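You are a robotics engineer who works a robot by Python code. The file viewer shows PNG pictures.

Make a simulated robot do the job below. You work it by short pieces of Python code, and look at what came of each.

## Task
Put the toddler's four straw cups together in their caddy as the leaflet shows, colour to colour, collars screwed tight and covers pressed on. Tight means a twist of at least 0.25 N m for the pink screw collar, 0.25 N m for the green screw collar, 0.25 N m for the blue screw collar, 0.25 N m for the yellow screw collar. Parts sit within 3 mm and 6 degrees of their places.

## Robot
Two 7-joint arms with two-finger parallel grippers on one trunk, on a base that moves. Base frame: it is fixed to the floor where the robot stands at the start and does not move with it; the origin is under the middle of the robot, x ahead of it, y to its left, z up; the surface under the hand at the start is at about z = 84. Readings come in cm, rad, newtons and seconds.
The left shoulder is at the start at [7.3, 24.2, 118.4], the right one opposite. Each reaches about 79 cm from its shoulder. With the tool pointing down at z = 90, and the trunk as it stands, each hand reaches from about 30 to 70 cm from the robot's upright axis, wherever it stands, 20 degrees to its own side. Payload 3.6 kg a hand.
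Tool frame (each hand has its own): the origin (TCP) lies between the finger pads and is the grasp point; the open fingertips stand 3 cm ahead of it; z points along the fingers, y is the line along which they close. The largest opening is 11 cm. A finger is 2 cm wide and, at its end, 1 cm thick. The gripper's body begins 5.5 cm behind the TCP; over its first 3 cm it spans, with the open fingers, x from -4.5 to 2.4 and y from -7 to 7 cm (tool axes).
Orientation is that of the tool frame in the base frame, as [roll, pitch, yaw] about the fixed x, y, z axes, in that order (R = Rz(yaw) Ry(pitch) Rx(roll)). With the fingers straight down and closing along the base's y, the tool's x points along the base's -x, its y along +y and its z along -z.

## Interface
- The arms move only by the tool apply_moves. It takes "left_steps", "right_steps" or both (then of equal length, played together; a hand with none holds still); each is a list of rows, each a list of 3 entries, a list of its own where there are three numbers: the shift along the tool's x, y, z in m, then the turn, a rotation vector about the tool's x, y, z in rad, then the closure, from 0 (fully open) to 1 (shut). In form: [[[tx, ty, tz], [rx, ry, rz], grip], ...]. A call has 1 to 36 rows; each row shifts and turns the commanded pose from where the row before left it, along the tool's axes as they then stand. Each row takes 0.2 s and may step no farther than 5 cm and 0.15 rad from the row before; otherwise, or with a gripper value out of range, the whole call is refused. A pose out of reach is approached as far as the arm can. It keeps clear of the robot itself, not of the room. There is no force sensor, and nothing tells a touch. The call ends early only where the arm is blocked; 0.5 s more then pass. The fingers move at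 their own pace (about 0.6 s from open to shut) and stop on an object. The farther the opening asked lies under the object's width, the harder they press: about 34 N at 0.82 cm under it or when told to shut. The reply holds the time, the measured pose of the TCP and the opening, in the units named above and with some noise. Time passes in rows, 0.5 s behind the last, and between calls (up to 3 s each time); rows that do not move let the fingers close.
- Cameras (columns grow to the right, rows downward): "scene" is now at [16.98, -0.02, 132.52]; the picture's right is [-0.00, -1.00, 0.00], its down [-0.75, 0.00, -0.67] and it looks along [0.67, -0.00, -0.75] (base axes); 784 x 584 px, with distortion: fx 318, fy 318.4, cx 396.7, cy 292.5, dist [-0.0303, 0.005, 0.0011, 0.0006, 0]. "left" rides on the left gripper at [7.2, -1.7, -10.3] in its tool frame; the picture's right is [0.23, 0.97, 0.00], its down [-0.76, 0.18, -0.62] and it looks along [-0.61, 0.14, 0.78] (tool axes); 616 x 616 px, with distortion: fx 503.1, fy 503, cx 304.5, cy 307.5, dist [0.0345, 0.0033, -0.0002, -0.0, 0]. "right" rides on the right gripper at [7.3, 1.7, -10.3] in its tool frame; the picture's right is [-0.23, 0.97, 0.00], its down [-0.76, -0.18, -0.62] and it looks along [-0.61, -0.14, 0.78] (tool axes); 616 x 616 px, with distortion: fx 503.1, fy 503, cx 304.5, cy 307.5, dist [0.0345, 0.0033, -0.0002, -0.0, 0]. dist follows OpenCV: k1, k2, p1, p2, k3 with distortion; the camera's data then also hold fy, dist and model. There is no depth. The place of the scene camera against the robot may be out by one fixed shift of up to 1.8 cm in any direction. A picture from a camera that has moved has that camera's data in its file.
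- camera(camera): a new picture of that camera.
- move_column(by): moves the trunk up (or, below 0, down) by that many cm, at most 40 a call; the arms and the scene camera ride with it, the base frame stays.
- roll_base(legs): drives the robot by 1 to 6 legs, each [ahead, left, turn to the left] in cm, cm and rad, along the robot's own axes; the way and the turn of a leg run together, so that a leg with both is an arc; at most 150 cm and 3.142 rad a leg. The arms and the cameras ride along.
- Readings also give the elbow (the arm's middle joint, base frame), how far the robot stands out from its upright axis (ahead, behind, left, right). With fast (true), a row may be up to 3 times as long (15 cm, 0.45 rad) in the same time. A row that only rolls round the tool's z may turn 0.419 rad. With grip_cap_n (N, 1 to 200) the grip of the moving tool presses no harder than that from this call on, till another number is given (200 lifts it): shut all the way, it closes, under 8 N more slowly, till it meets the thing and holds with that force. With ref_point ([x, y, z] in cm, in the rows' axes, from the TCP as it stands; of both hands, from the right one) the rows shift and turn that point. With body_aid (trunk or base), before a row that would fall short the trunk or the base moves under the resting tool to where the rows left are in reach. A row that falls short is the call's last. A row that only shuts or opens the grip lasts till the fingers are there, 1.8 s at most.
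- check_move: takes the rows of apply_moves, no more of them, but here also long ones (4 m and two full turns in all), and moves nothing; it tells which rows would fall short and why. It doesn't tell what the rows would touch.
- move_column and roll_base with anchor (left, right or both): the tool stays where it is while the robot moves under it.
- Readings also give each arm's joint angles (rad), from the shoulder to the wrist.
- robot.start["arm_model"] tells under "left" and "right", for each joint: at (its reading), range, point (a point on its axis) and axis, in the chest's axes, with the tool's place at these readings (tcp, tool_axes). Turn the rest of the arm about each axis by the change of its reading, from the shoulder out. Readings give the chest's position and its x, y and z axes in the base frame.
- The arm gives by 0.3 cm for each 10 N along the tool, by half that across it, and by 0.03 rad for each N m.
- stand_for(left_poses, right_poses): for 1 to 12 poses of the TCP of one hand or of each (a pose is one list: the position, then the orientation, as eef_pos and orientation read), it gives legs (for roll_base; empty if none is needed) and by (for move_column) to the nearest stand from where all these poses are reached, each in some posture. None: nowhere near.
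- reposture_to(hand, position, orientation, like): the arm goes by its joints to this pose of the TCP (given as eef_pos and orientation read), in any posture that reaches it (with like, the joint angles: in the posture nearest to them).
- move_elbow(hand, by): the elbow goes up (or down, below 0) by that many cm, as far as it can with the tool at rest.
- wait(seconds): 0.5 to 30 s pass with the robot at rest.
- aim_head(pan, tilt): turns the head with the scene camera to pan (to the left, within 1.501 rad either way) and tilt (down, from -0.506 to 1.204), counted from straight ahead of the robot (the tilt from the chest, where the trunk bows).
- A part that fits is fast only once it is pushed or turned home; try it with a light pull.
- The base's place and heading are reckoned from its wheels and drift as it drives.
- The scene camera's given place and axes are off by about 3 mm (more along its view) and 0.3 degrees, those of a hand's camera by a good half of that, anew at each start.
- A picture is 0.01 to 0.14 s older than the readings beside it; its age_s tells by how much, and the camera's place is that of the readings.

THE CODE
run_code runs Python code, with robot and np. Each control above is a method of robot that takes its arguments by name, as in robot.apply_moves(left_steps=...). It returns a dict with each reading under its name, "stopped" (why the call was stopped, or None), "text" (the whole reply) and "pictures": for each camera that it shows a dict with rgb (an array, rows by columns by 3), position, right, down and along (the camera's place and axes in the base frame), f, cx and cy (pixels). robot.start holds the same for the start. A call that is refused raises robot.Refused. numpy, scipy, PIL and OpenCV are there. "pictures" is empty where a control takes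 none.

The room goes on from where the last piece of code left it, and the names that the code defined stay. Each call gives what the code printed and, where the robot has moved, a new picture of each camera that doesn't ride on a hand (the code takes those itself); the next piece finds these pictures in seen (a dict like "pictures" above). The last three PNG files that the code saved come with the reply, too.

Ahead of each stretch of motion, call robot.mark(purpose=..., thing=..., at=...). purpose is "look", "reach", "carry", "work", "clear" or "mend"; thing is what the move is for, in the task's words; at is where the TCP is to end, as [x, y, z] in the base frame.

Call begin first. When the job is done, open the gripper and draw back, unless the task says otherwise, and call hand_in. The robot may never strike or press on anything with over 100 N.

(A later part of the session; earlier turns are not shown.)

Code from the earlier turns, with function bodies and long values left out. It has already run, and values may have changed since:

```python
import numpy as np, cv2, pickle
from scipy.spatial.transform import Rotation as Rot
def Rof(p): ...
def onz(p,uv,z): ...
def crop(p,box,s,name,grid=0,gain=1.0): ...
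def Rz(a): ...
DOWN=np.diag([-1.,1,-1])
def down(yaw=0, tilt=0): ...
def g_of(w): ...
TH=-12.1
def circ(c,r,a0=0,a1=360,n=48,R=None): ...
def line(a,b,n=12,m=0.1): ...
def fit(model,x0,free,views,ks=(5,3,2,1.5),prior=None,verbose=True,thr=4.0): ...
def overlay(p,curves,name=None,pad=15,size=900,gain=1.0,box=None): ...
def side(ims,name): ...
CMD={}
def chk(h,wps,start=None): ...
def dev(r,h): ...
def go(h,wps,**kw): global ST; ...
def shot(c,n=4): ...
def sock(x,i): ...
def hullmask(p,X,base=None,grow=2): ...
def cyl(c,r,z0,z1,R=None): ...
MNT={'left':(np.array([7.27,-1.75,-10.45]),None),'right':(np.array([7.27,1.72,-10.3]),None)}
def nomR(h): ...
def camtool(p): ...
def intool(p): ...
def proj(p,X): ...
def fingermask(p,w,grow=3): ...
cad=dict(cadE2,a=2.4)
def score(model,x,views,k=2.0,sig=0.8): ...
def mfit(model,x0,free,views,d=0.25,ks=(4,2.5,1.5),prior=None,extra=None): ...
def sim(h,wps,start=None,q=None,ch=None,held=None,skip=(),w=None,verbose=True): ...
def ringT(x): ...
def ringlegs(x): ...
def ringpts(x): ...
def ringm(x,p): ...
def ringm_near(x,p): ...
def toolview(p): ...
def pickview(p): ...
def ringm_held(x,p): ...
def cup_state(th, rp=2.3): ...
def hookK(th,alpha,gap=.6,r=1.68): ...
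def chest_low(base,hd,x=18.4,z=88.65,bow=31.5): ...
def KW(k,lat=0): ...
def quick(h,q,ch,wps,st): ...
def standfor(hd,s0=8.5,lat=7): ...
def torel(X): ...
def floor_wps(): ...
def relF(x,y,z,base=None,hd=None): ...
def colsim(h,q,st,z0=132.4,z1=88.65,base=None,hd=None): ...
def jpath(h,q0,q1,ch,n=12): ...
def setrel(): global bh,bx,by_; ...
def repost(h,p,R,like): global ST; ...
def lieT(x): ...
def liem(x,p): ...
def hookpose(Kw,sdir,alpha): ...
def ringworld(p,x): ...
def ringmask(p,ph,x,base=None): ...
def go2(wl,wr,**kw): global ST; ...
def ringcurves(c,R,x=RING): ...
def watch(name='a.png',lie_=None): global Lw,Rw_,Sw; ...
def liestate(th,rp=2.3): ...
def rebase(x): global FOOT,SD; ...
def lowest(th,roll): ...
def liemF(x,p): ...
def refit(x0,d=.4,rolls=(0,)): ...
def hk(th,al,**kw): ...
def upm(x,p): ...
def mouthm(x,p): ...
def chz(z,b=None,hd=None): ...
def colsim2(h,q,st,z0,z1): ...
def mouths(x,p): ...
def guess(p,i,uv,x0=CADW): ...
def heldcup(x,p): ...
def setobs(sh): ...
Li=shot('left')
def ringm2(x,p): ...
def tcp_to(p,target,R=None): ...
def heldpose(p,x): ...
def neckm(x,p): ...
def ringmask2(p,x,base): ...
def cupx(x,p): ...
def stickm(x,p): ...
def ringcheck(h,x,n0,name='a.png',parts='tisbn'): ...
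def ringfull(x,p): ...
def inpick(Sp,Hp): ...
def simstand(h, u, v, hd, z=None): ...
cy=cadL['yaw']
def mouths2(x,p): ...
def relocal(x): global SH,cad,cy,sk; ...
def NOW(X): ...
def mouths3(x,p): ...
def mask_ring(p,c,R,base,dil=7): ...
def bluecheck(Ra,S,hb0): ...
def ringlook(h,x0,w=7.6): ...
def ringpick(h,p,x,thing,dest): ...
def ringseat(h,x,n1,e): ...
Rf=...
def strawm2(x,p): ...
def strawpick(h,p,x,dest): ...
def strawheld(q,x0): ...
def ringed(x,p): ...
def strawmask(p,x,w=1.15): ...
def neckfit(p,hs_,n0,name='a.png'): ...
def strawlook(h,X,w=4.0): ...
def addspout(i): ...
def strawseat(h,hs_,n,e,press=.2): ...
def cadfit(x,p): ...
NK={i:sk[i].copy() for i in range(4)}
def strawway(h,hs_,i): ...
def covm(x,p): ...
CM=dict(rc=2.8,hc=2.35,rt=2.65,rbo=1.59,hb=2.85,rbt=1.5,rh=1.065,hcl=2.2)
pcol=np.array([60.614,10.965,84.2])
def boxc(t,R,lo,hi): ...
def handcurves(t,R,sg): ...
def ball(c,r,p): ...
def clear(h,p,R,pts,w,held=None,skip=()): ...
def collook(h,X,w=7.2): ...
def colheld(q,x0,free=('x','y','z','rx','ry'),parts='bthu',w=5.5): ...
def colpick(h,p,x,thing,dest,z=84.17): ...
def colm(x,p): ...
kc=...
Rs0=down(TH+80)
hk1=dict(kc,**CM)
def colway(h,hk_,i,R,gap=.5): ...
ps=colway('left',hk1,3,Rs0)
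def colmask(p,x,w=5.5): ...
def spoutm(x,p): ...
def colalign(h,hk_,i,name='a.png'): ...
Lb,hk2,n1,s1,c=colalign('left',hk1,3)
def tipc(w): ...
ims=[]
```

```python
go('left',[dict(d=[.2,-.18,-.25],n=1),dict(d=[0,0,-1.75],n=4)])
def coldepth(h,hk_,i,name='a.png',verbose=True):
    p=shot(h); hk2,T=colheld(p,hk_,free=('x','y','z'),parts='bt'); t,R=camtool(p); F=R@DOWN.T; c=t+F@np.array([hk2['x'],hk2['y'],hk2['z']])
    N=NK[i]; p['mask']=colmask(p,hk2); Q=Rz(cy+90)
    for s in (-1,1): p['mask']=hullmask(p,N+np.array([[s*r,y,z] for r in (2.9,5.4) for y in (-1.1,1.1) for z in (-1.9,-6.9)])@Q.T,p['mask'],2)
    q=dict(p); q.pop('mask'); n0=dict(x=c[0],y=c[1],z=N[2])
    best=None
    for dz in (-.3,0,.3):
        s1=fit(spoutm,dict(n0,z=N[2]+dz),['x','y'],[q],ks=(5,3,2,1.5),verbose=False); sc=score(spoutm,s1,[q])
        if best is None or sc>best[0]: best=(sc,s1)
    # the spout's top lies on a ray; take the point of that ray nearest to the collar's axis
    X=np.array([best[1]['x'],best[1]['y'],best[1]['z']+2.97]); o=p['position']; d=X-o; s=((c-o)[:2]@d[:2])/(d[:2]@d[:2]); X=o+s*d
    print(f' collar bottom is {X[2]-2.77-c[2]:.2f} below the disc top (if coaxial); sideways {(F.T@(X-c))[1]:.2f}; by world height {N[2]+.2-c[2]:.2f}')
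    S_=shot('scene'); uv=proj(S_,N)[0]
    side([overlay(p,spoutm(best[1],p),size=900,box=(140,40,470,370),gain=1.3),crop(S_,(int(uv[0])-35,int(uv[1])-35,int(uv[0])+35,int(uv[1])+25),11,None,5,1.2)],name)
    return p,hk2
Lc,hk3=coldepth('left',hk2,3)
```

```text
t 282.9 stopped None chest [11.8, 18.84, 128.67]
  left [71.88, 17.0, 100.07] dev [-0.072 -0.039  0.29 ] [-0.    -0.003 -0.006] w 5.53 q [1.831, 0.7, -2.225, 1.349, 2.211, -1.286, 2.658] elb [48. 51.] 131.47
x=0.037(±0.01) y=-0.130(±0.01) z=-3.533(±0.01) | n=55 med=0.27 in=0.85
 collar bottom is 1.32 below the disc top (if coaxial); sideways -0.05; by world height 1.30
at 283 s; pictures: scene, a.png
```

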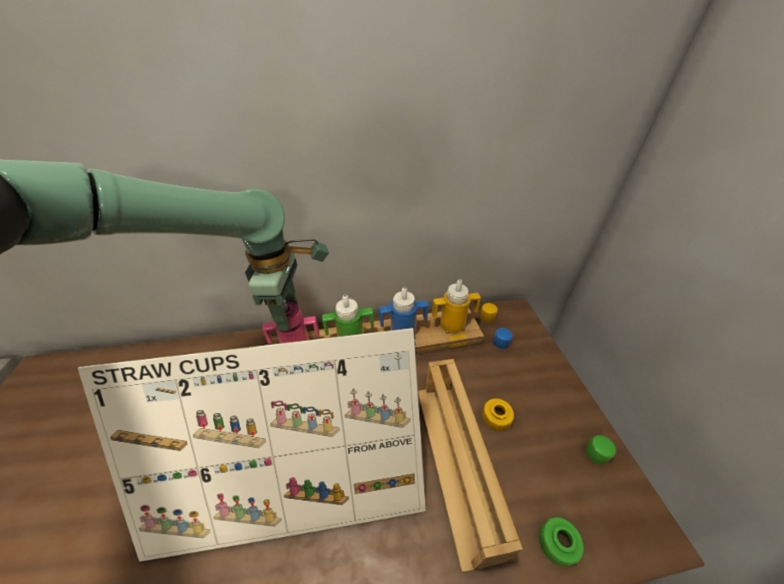

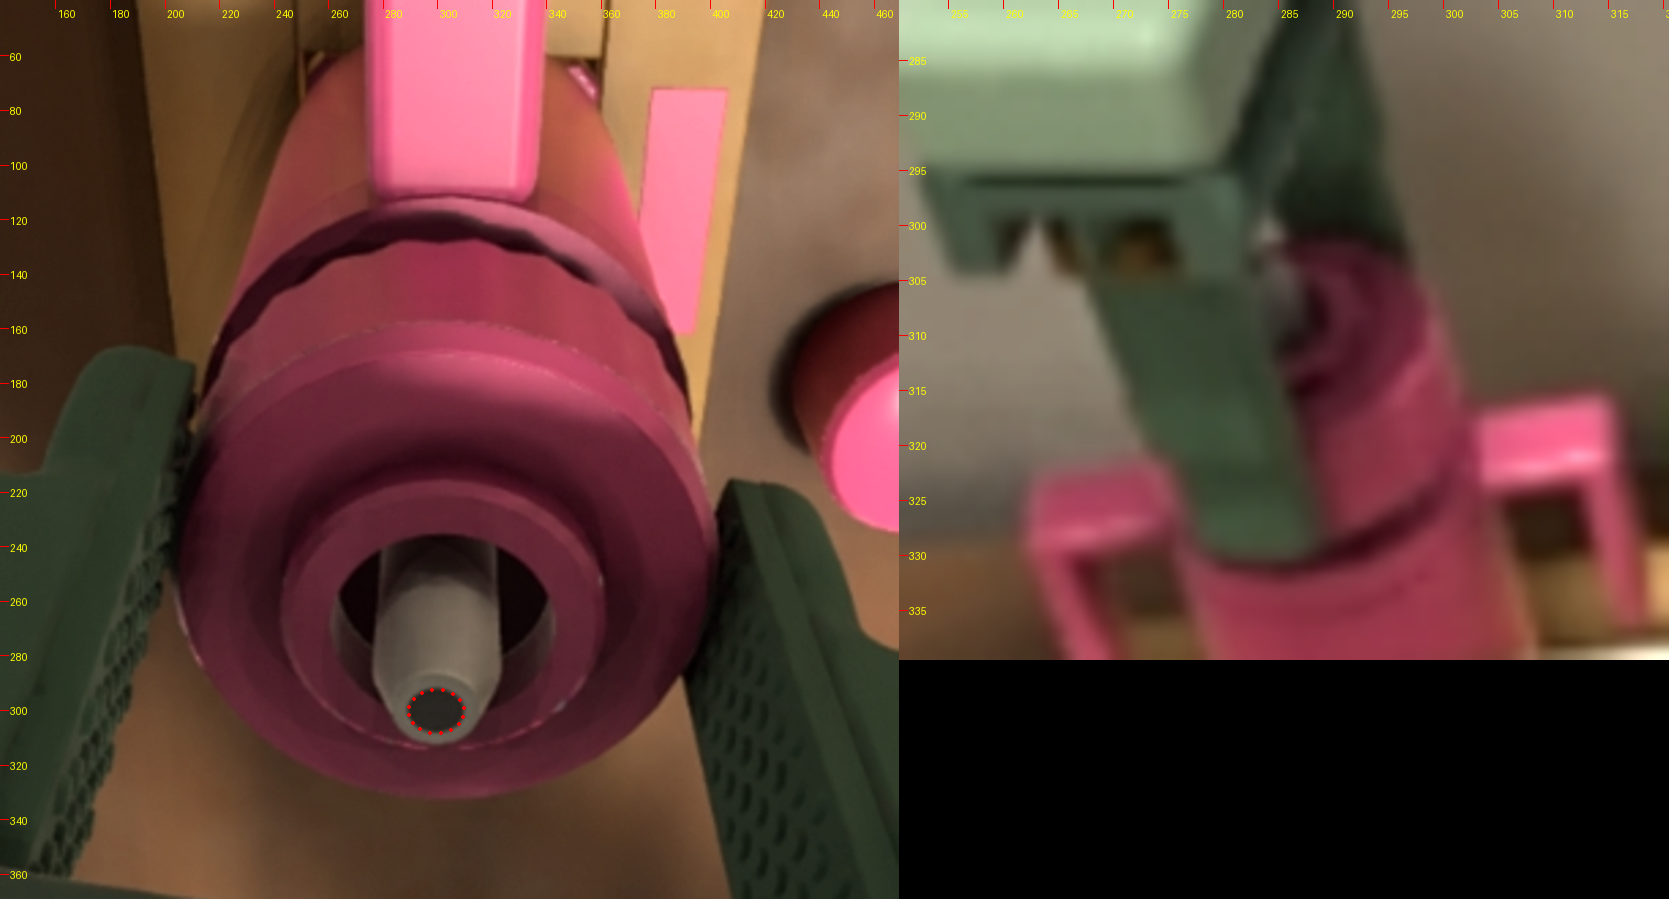

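```python
DX={'left':-.15,'right':-.03}
def stroke_wps(h,deg,pitch,ax,step=8.0,start=None):
    p,R=CMD[h] if start is None else start; A=p+R@DOWN.T@np.array([ax[0],ax[1],0]); n=int(np.ceil(abs(deg)/step)); out=[]
    for k in range(1,n+1):
        a=deg*k/n; Q=Rz(-a); out.append(dict(p=A+Q@(p-A)+[0,0,-pitch*a/360],R=Q@R,n=1))
    return out
def meandev(h,n=6):
    P=[];Q=[]
    for k in range(n):
        r=robot.camera(camera=h); raw=r['pictures'][h]; R=Rof(raw)@nomR(h).T; P.append(np.array(raw['position'])-R@MNT[h][0]); Q.append(Rot.from_matrix(R@CMD[h][1].T).as_rotvec())
    return np.mean(P,0)-CMD[h][0],np.mean(Q,0),np.std(Q,0)
print(meandev('left'))
robot.mark(purpose="work",thing="pink screw collar",at=[float(v) for v in CMD['left'][0]-[0,0,.74]])
axL=(hk3['x']-DX['left'],0.)
go('left',stroke_wps('left',64,.6,axL))
print(meandev('left')); Ld,hk4=coldepth('left',hk3,3)
```

```text
(array([-0.14 ,  0.087,  0.184]), array([ 0.002, -0.003, -0.004]), array([0., 0., 0.]))
t 284.9 stopped None chest [11.73, 18.93, 128.99]
  left [71.85, 17.29, 99.83] dev [0.014 0.091 0.157] [ 0.003 -0.004  0.002] w 5.53 q [1.721, 0.754, -2.039, 1.356, 2.119, -1.396, 1.616] elb [48. 52.] 129.38
(array([0.028, 0.009, 0.2  ]), array([-0.002, -0.004,  0.005]), array([0., 0., 0.]))
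x=0.022(±0.01) y=-0.123(±0.01) z=-3.528(±0.01) | n=53 med=0.14 in=0.91
 collar bottom is 1.48 below the disc top (if coaxial); sideways -0.05; by world height 1.38
at 285 s; pictures: scene, a.png
```

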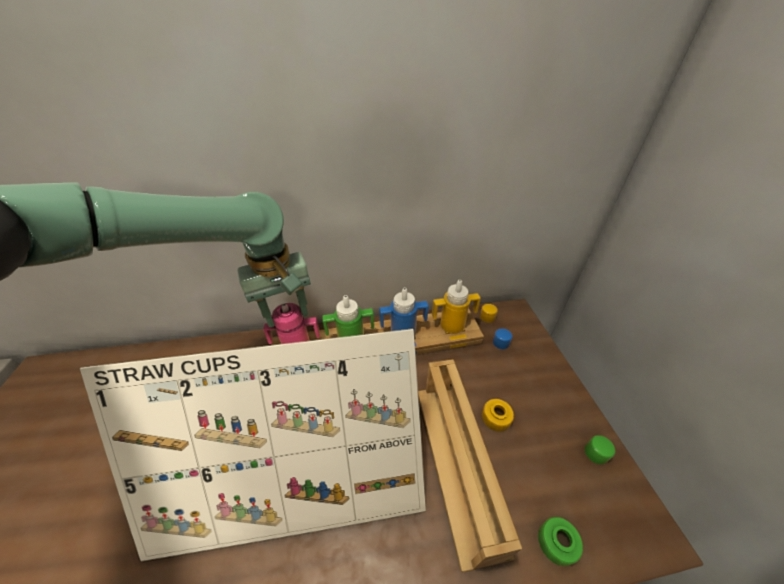

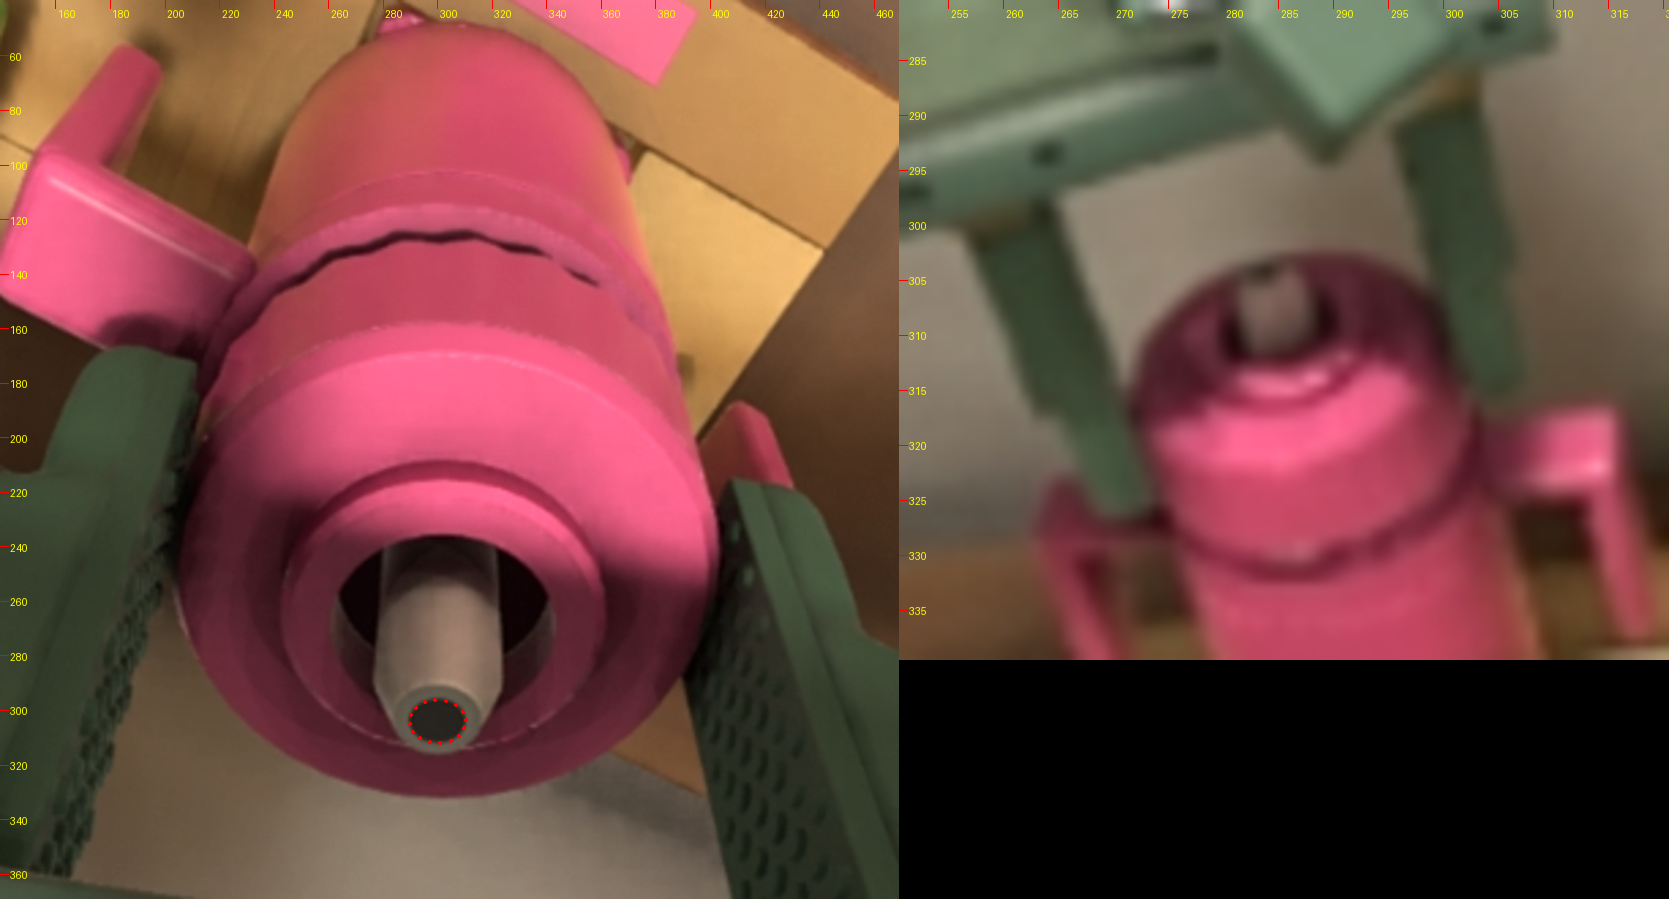

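```python
wps=stroke_wps('left',160,.68,axL); sim('left',wps[4::5],skip=('cup3','spout3'),w=5.5); r=chk('left',wps)
if 'every row' in r['text']:
    go('left',wps); print(meandev('left',1)); Le,hk5=coldepth('left',hk4,3)
```

```text
[66.6 32. ] 99.6 err 0.0 lim 0.54 q6min 1.40 q [ 1.65  0.77 -1.93  1.34  2.08 -1.45  0.93] elb [48. 52.] 128 cup2:fing=3.2
[66.7 32.1] 99.5 err 0.0 lim 0.65 q6min 1.46 q [ 1.59  0.78 -1.84  1.33  2.05 -1.51  0.25] elb [48. 52.] 127 cup2:fing=3.4 backwall:=5.6
[66.9 32.1] 99.4 err 0.0 lim 0.74 q6min 1.52 q [ 1.54  0.79 -1.75  1.33  2.02 -1.56 -0.43] elb [48. 53.] 126 cup2:fing=5.5 backwall:=5.5
[67. 32.] 99.4 err 0.0 lim 0.83 q6min 1.57 q [ 1.49  0.79 -1.66  1.32  1.99 -1.61 -1.11] elb [48. 53.] 125 cup2:fing=3.5 backwall:=4.3
20 rows: every row is in reach
t 289.3 stopped None chest [11.75, 18.89, 128.98]
  left [72.22, 17.44, 99.63] dev [0.027 0.153 0.259] [-0.003 -0.004  0.003] w 5.53 q [1.508, 0.798, -1.682, 1.337, 2.0, -1.604, -1.107] elb [48. 53.] 125.6
(array([0.067, 0.024, 0.34 ]), array([-0.003, -0.005,  0.003]), array([0., 0., 0.]))
x=0.051(±0.01) y=-0.125(±0.01) z=-3.539(±0.01) | n=57 med=0.23 in=0.91
 collar bottom is 1.59 below the disc top (if coaxial); sideways 0.06; by world height 1.56
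at 289 s; pictures: scene, a.png
```

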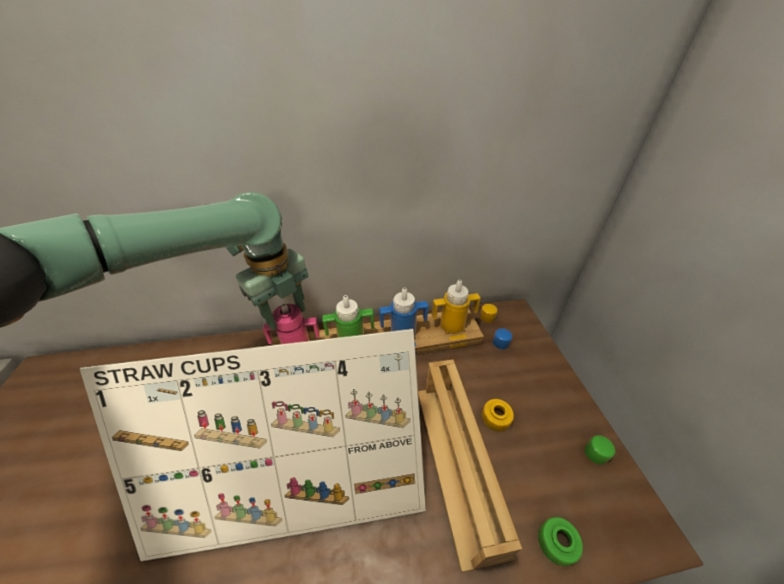

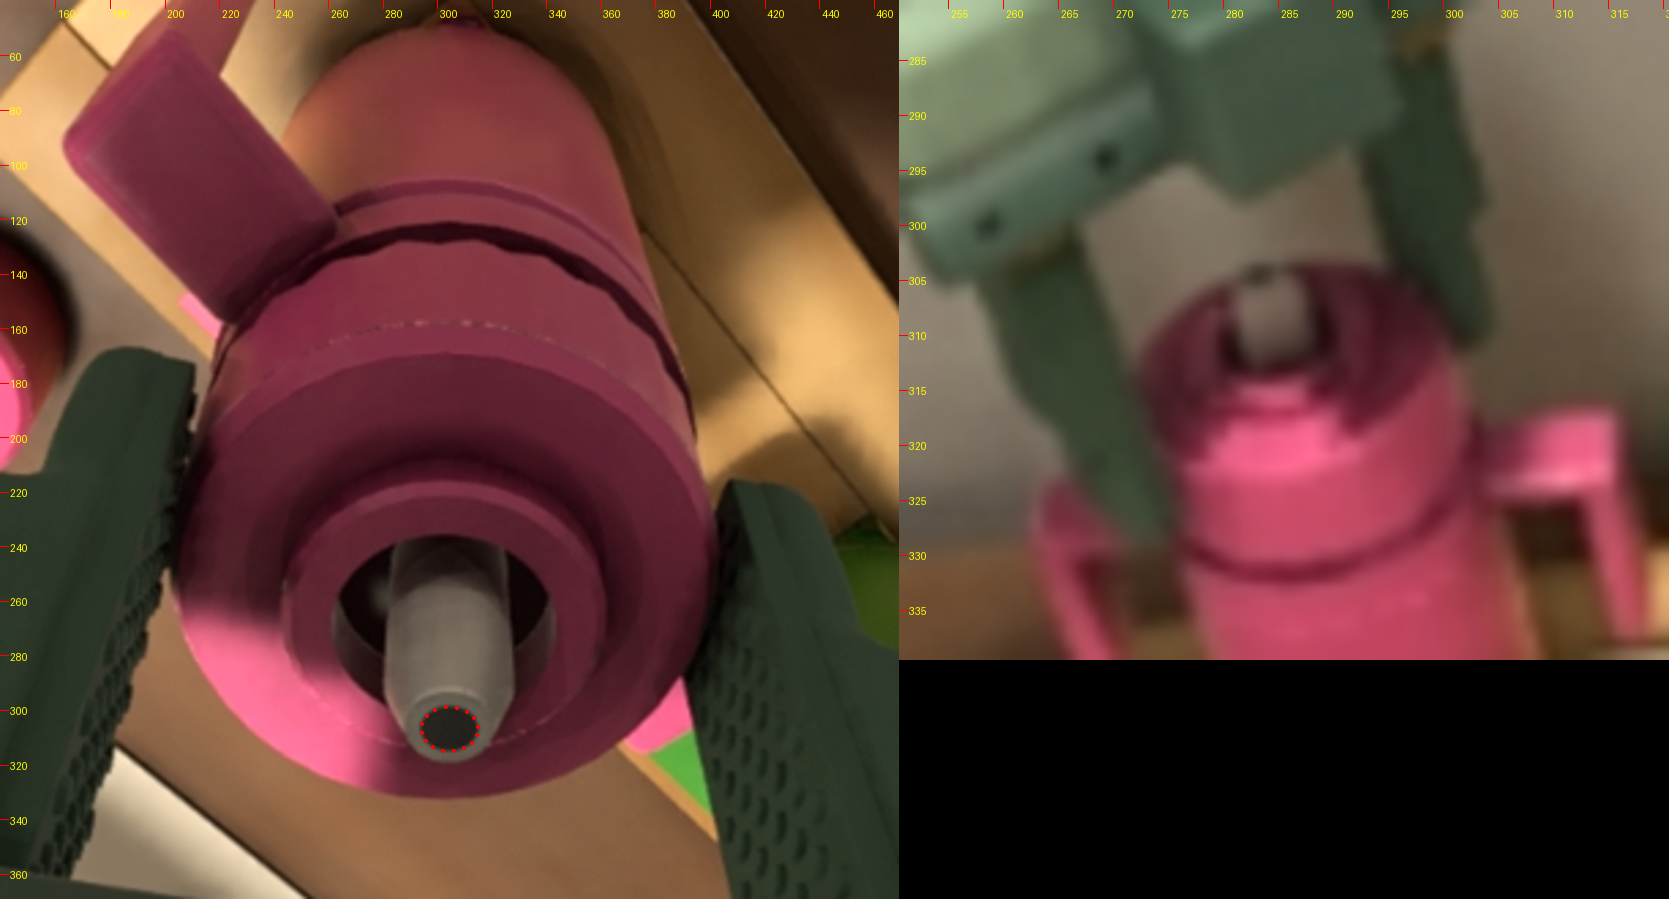

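```python
def regrip(h,deg,ax,unload,wopen=6.8):
    p,R=CMD[h]; A=p+R@DOWN.T@np.array([ax[0],ax[1],0])
    w=[dict(d=[0,0,unload],n=1),dict(p=A+[0,0,unload],g=g_of(wopen),g0=g_of(wopen),n=2)]
    n=int(np.ceil(deg/20.))
    w+=[dict(R=Rz(deg*k/n)@R,n=1) for k in range(1,n+1)]
    return w
wps=regrip('left',205,axL,.25); r=chk('left',wps)
if 'every row' in r['text']:
    go('left',wps); Lf=shot('left'); hk6,T=colheld(Lf,dict(hk5,x=-.15),free=('x','y','z'),parts='bt',w=6.8); print(meandev('left',1))
    overlay(T,colm(hk6,T),'a.png',size=800,box=(140,40,470,370),gain=1.3)
```

```text
14 rows: every row is in reach
t 292.7 stopped None chest [11.85, 18.87, 128.89]
  left [72.07, 17.37, 99.66] dev [0.048 0.158 0.039] [ 0.003 -0.001  0.003] w 6.84 q [1.773, 0.719, -2.154, 1.333, 2.171, -1.321, 2.346] elb [48. 51.] 130.34
x=-0.308(±0.01) y=-0.091(±0.01) z=-3.397(±0.01) | n=61 med=0.25 in=0.92
(array([ 0.204,  0.08 , -0.076]), array([ 0.004, -0.002,  0.002]), array([0., 0., 0.]))
at 293 s; pictures: scene, a.png
```

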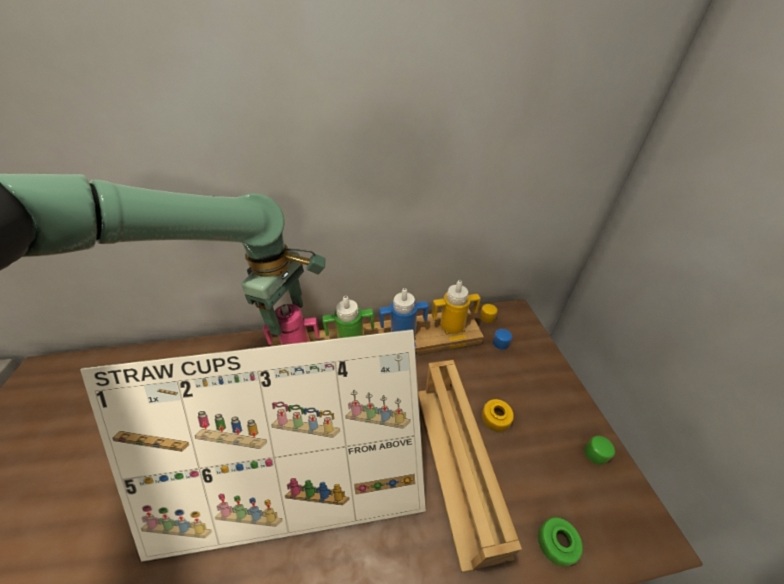

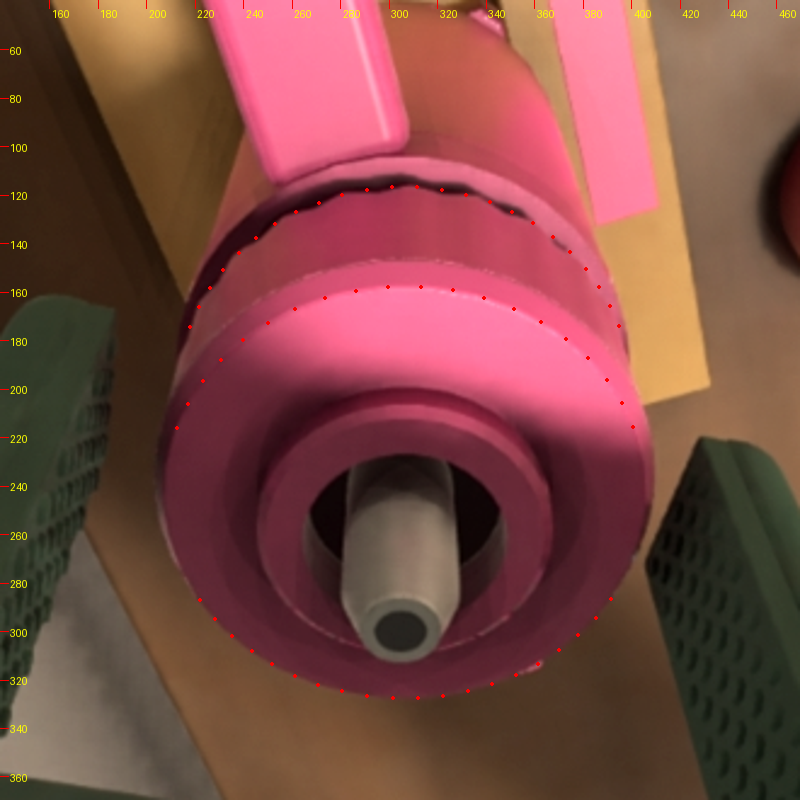

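```python
DX['left']=-.2
go('left',[dict(g=1,g0=1,n=1)],grip_cap_n=11)
Lg=shot('left'); axL=(-.06,0)
st=(CMD['left'][0]-[0,0,.15],CMD['left'][1])
go('left',stroke_wps('left',205,.45,axL,start=st)); print(meandev('left',1)); Lh,hk7=coldepth('left',hk6,3)
side([crop(Lg,(200,90,410,200),4.3,None,20,1.5),crop(Lh,(200,90,410,200),4.3,None,20,1.5)],'b.png')
```

```text
t 294.2 stopped None chest [11.82, 18.89, 128.89]
  left [72.05, 17.33, 99.57] dev [ 0.028  0.118 -0.051] [ 0.004 -0.004  0.003] w 5.51 q [1.773, 0.721, -2.154, 1.339, 2.166, -1.319, 2.353] elb [48. 51.] 130.53
t 299.7 stopped None chest [11.83, 18.89, 128.91]
  left [71.89, 17.25, 99.39] dev [-0.038  0.108  0.175] [-0.002 -0.001  0.001] w 5.48 q [1.492, 0.794, -1.669, 1.34, 1.991, -1.606, -1.1] elb [48. 53.] 124.79
(array([-0.013, -0.   ,  0.204]), array([-0.002, -0.   , -0.   ]), array([0., 0., 0.]))
x=-0.225(±0.01) y=-0.118(±0.01) z=-3.423(±0.02) | n=56 med=0.30 in=0.95
 collar bottom is 1.84 below the disc top (if coaxial); sideways 0.05; by world height 1.73
at 300 s; pictures: scene, a.png, b.png
```

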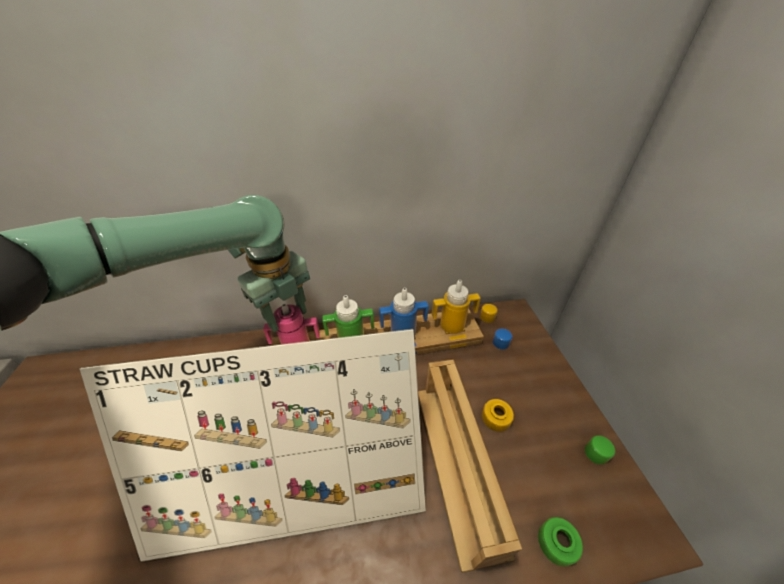

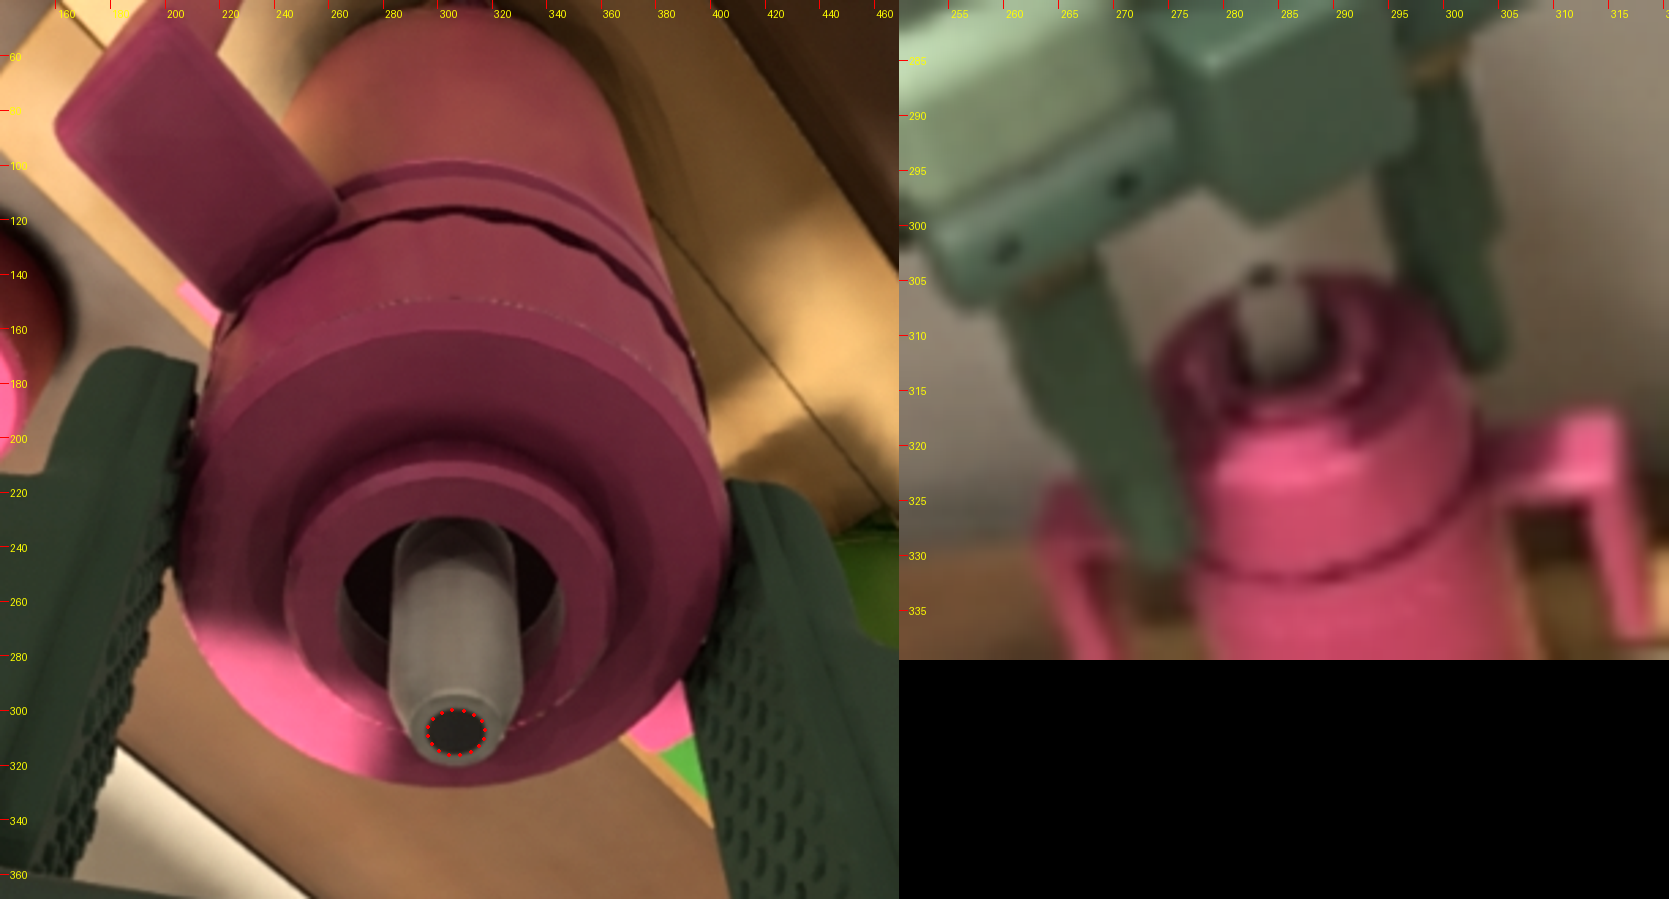

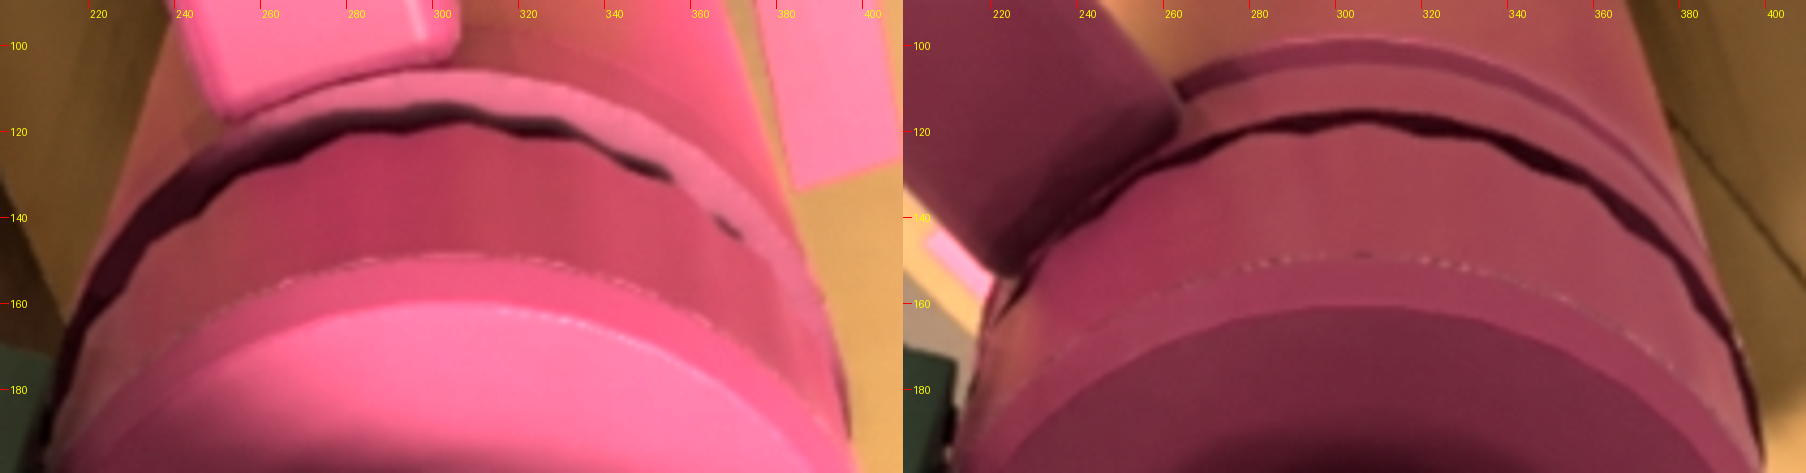

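```python
def ribphase(p,hk_):
    # phase of the ribs on the collar's lower edge, degrees of collar turn (period 15)
    T=intool(p); a=np.radians(np.arange(135,226,1.0)); c=np.array([hk_['x'],hk_['y'],hk_['z']]); img=np.asarray(p['rgb'],float).sum(2)
    rr=np.linspace(2.68,2.92,25); P=c+np.stack([np.outer(np.cos(a),rr),np.outer(np.sin(a),rr),np.zeros((len(a),len(rr)))],-1)
    uv=proj(T,P.reshape(-1,3)).astype(np.float32); v=cv2.remap(img.astype(np.float32),uv[:,0].reshape(len(a),-1),uv[:,1].reshape(len(a),-1),cv2.INTER_LINEAR)
    s=v[:,6:19].mean(1); s=s-np.polyval(np.polyfit(a,s,4),a); z=(s*np.exp(-1j*24*a)*np.hanning(len(a))).sum(); return round(float(-np.degrees(np.angle(z))/24),2),round(float(abs(z)/len(a)),1)
def caddyyaw(p,i):
    q=dict(p); q['sticks']=[i]; q['mask']=fingermask(p,5.5)
    return fit(stickm,cad,['x','y','yaw'],[q],ks=(8,4,2,1.5),verbose=False)
print(ribphase(Lg,hk7),ribphase(Lh,hk7))
go('left',regrip('left',190,(-.03,0),.25)); go('left',[dict(g=1,g0=1,n=1)],grip_cap_n=11)
Li=shot('left'); hk8,T=colheld(Li,hk7,free=('x','y','z'),parts='bt'); axL=(hk8['x']-DX['left'],0); print('ribs',ribphase(Li,hk8))
st=(CMD['left'][0]-[0,0,.15],CMD['left'][1])
TURN=429
def tstep(h,deg,ax,hk_,start=None,pitch=.44):
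    global TURN
    r=go(h,stroke_wps(h,deg,pitch,ax,start=start)); TURN+=deg; p=shot(h); dp,dr=dev(r,h); m=meandev(h,1)
    print(f'  turn {TURN}: lag {dr[2]:.4f} {m[1][2]:.4f} dz {dp[2]:.2f} {m[0][2]:.2f} ribs',ribphase(p,hk_)); return p,(dr[2]+m[1][2])/2
Lj,lag=tstep('left',80,axL,hk8,st)
if lag<.009: Lj,lag=tstep('left',24,axL,hk8)
Lj,hk9=coldepth('left',hk8,3)
```

```text
(-4.24, 9.9) (-3.14, 8.1)
t 302.9 stopped None chest [11.69, 18.88, 129.08]
  left [71.94, 17.23, 99.45] dev [-0.015  0.076 -0.015] [-0.    -0.     0.003] w 6.82 q [1.761, 0.723, -2.135, 1.335, 2.161, -1.33, 2.096] elb [49. 51.] 130.27
t 304.1 stopped None chest [11.68, 18.87, 129.07]
  left [71.91, 17.22, 99.45] dev [-0.045  0.066 -0.015] [0.003 0.004 0.003] w 5.55 q [1.761, 0.723, -2.133, 1.335, 2.162, -1.332, 2.094] elb [49. 51.] 130.27
x=-0.109(±0.01) y=-0.125(±0.01) z=-3.465(±0.02) | n=52 med=0.29 in=0.87
ribs (-0.74, 5.6)
t 306.5 stopped None chest [11.75, 18.83, 128.9]
  left [71.82, 17.25, 99.43] dev [-0.148 -0.021  0.213] [ 0.004 -0.005  0.004] w 5.55 q [1.639, 0.77, -1.916, 1.344, 2.065, -1.463, 0.771] elb [48. 52.] 127.92
  turn 509: lag 0.0040 0.0033 dz 0.21 0.12 ribs (2.27, 2.8)
t 307.5 stopped None chest [11.72, 18.82, 128.9]
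  left [71.86, 17.29, 99.4] dev [-0.14  -0.001  0.212] [ 0.001 -0.005  0.004] w 5.55 q [1.595, 0.782, -1.845, 1.344, 2.04, -1.499, 0.365] elb [48. 53.] 126.84
  turn 533: lag 0.0039 0.0046 dz 0.21 0.10 ribs (7.0, 1.7)
x=-0.084(±0.01) y=-0.127(±0.01) z=-3.506(±0.01) | n=52 med=0.23 in=0.92
 collar bottom is 1.96 below the disc top (if coaxial); sideways 0.03; by world height 1.95
at 307 s; pictures: scene, a.png
```

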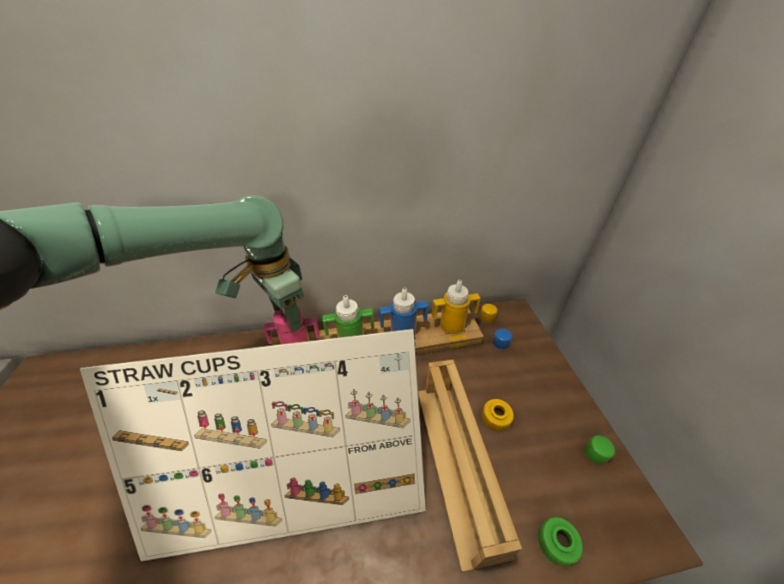

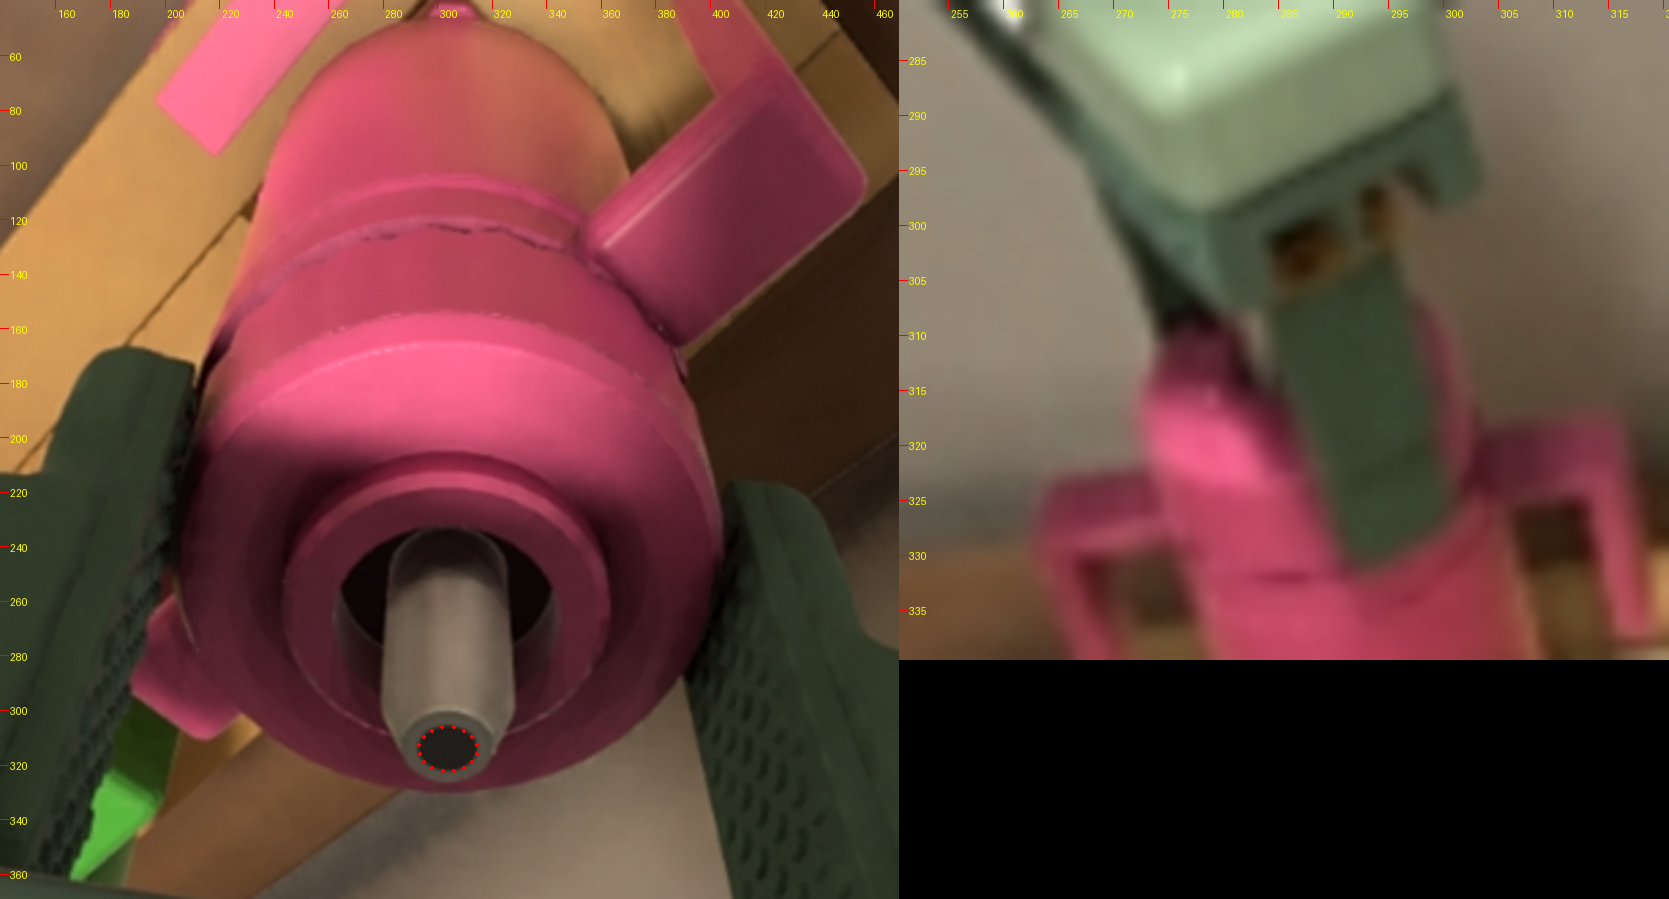

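```python
pics=[Lj]
for k in range(4):
    Lj,lag=tstep('left',16,axL,hk9); pics.append(Lj); c_=caddyyaw(Lj,3); print('   caddy yaw',round(c_['yaw'],2))
    if lag>.009: break
Lj,hk9=coldepth('left',hk9,3)
side([crop(p_,(230,95,380,175),2.6,None,20,1.6) for p_ in pics],'b.png')
```

```text
t 308.4 stopped None chest [11.72, 18.85, 128.72]
  left [71.99, 17.41, 99.26] dev [-0.035  0.114  0.092] [-0.004 -0.002  0.011] w 5.55 q [1.593, 0.784, -1.838, 1.342, 2.042, -1.504, 0.091] elb [48. 53.] 126.9
  turn 549: lag 0.0111 0.0101 dz 0.09 0.16 ribs (5.39, 2.7)
   caddy yaw -10.67
x=-0.071(±0.01) y=-0.125(±0.01) z=-3.520(±0.01) | n=55 med=0.23 in=0.93
 collar bottom is 1.97 below the disc top (if coaxial); sideways 0.02; by world height 1.92
at 308 s; pictures: scene, a.png, b.png
```

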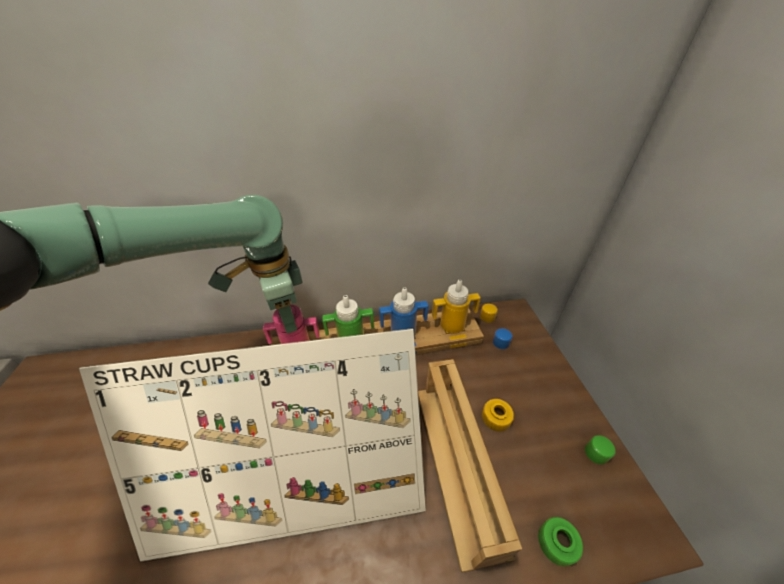

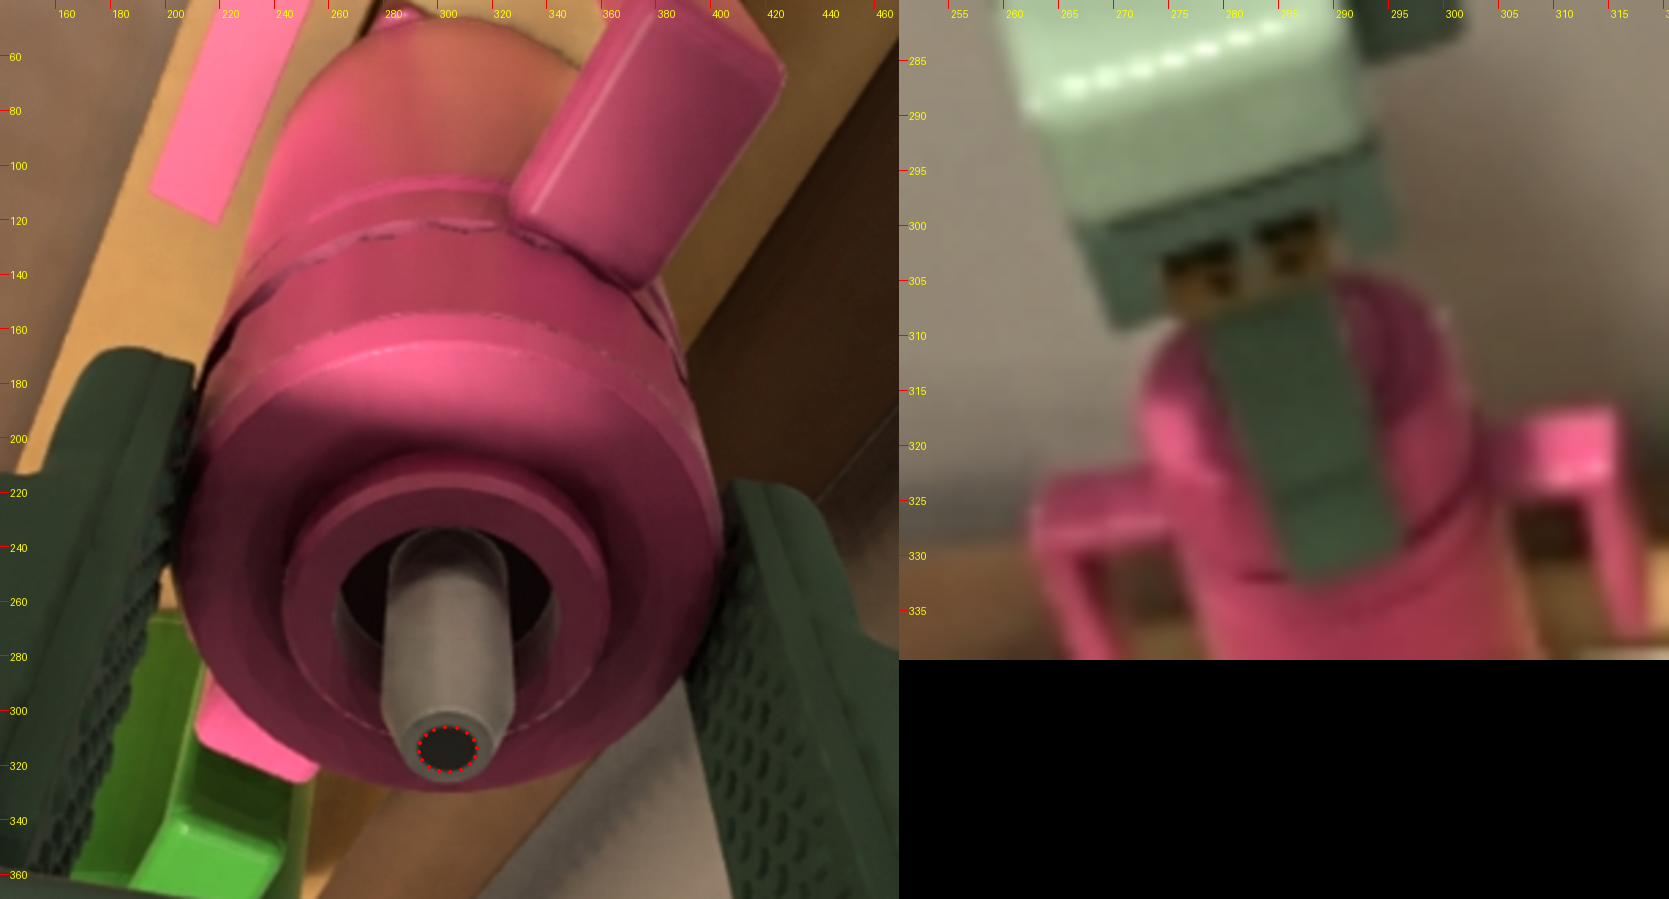

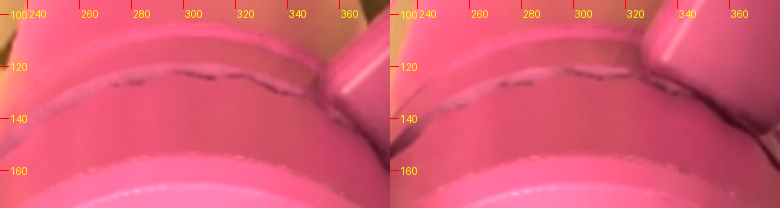

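```python
pics=[Lj]
for k in range(3):
    Lj,lag=tstep('left',6,axL,hk9); pics.append(Lj); c_=caddyyaw(Lj,3); print('   caddy yaw',round(c_['yaw'],2),np.round(sock(c_,3),2))
    if lag>.017: break
side([crop(p_,(230,95,380,175),3.2,None,20,1.6) for p_ in pics],'b.png'); S=shot('scene'); crop(S,(250,270,500,360),6,'a.png',10,1.2)
```

```text
t 309.0 stopped None chest [11.73, 18.82, 128.72]
  left [72.06, 17.37, 99.25] dev [0.026 0.073 0.089] [-0.004  0.001  0.019] w 5.59 q [1.583, 0.785, -1.82, 1.339, 2.04, -1.513, -0.005] elb [48. 53.] 126.8
  turn 555: lag 0.0189 0.0187 dz 0.09 0.14 ribs (5.47, 1.8)
   caddy yaw -10.91 [72.04 17.37 86.88]
at 309 s; pictures: scene, b.png, a.png
```

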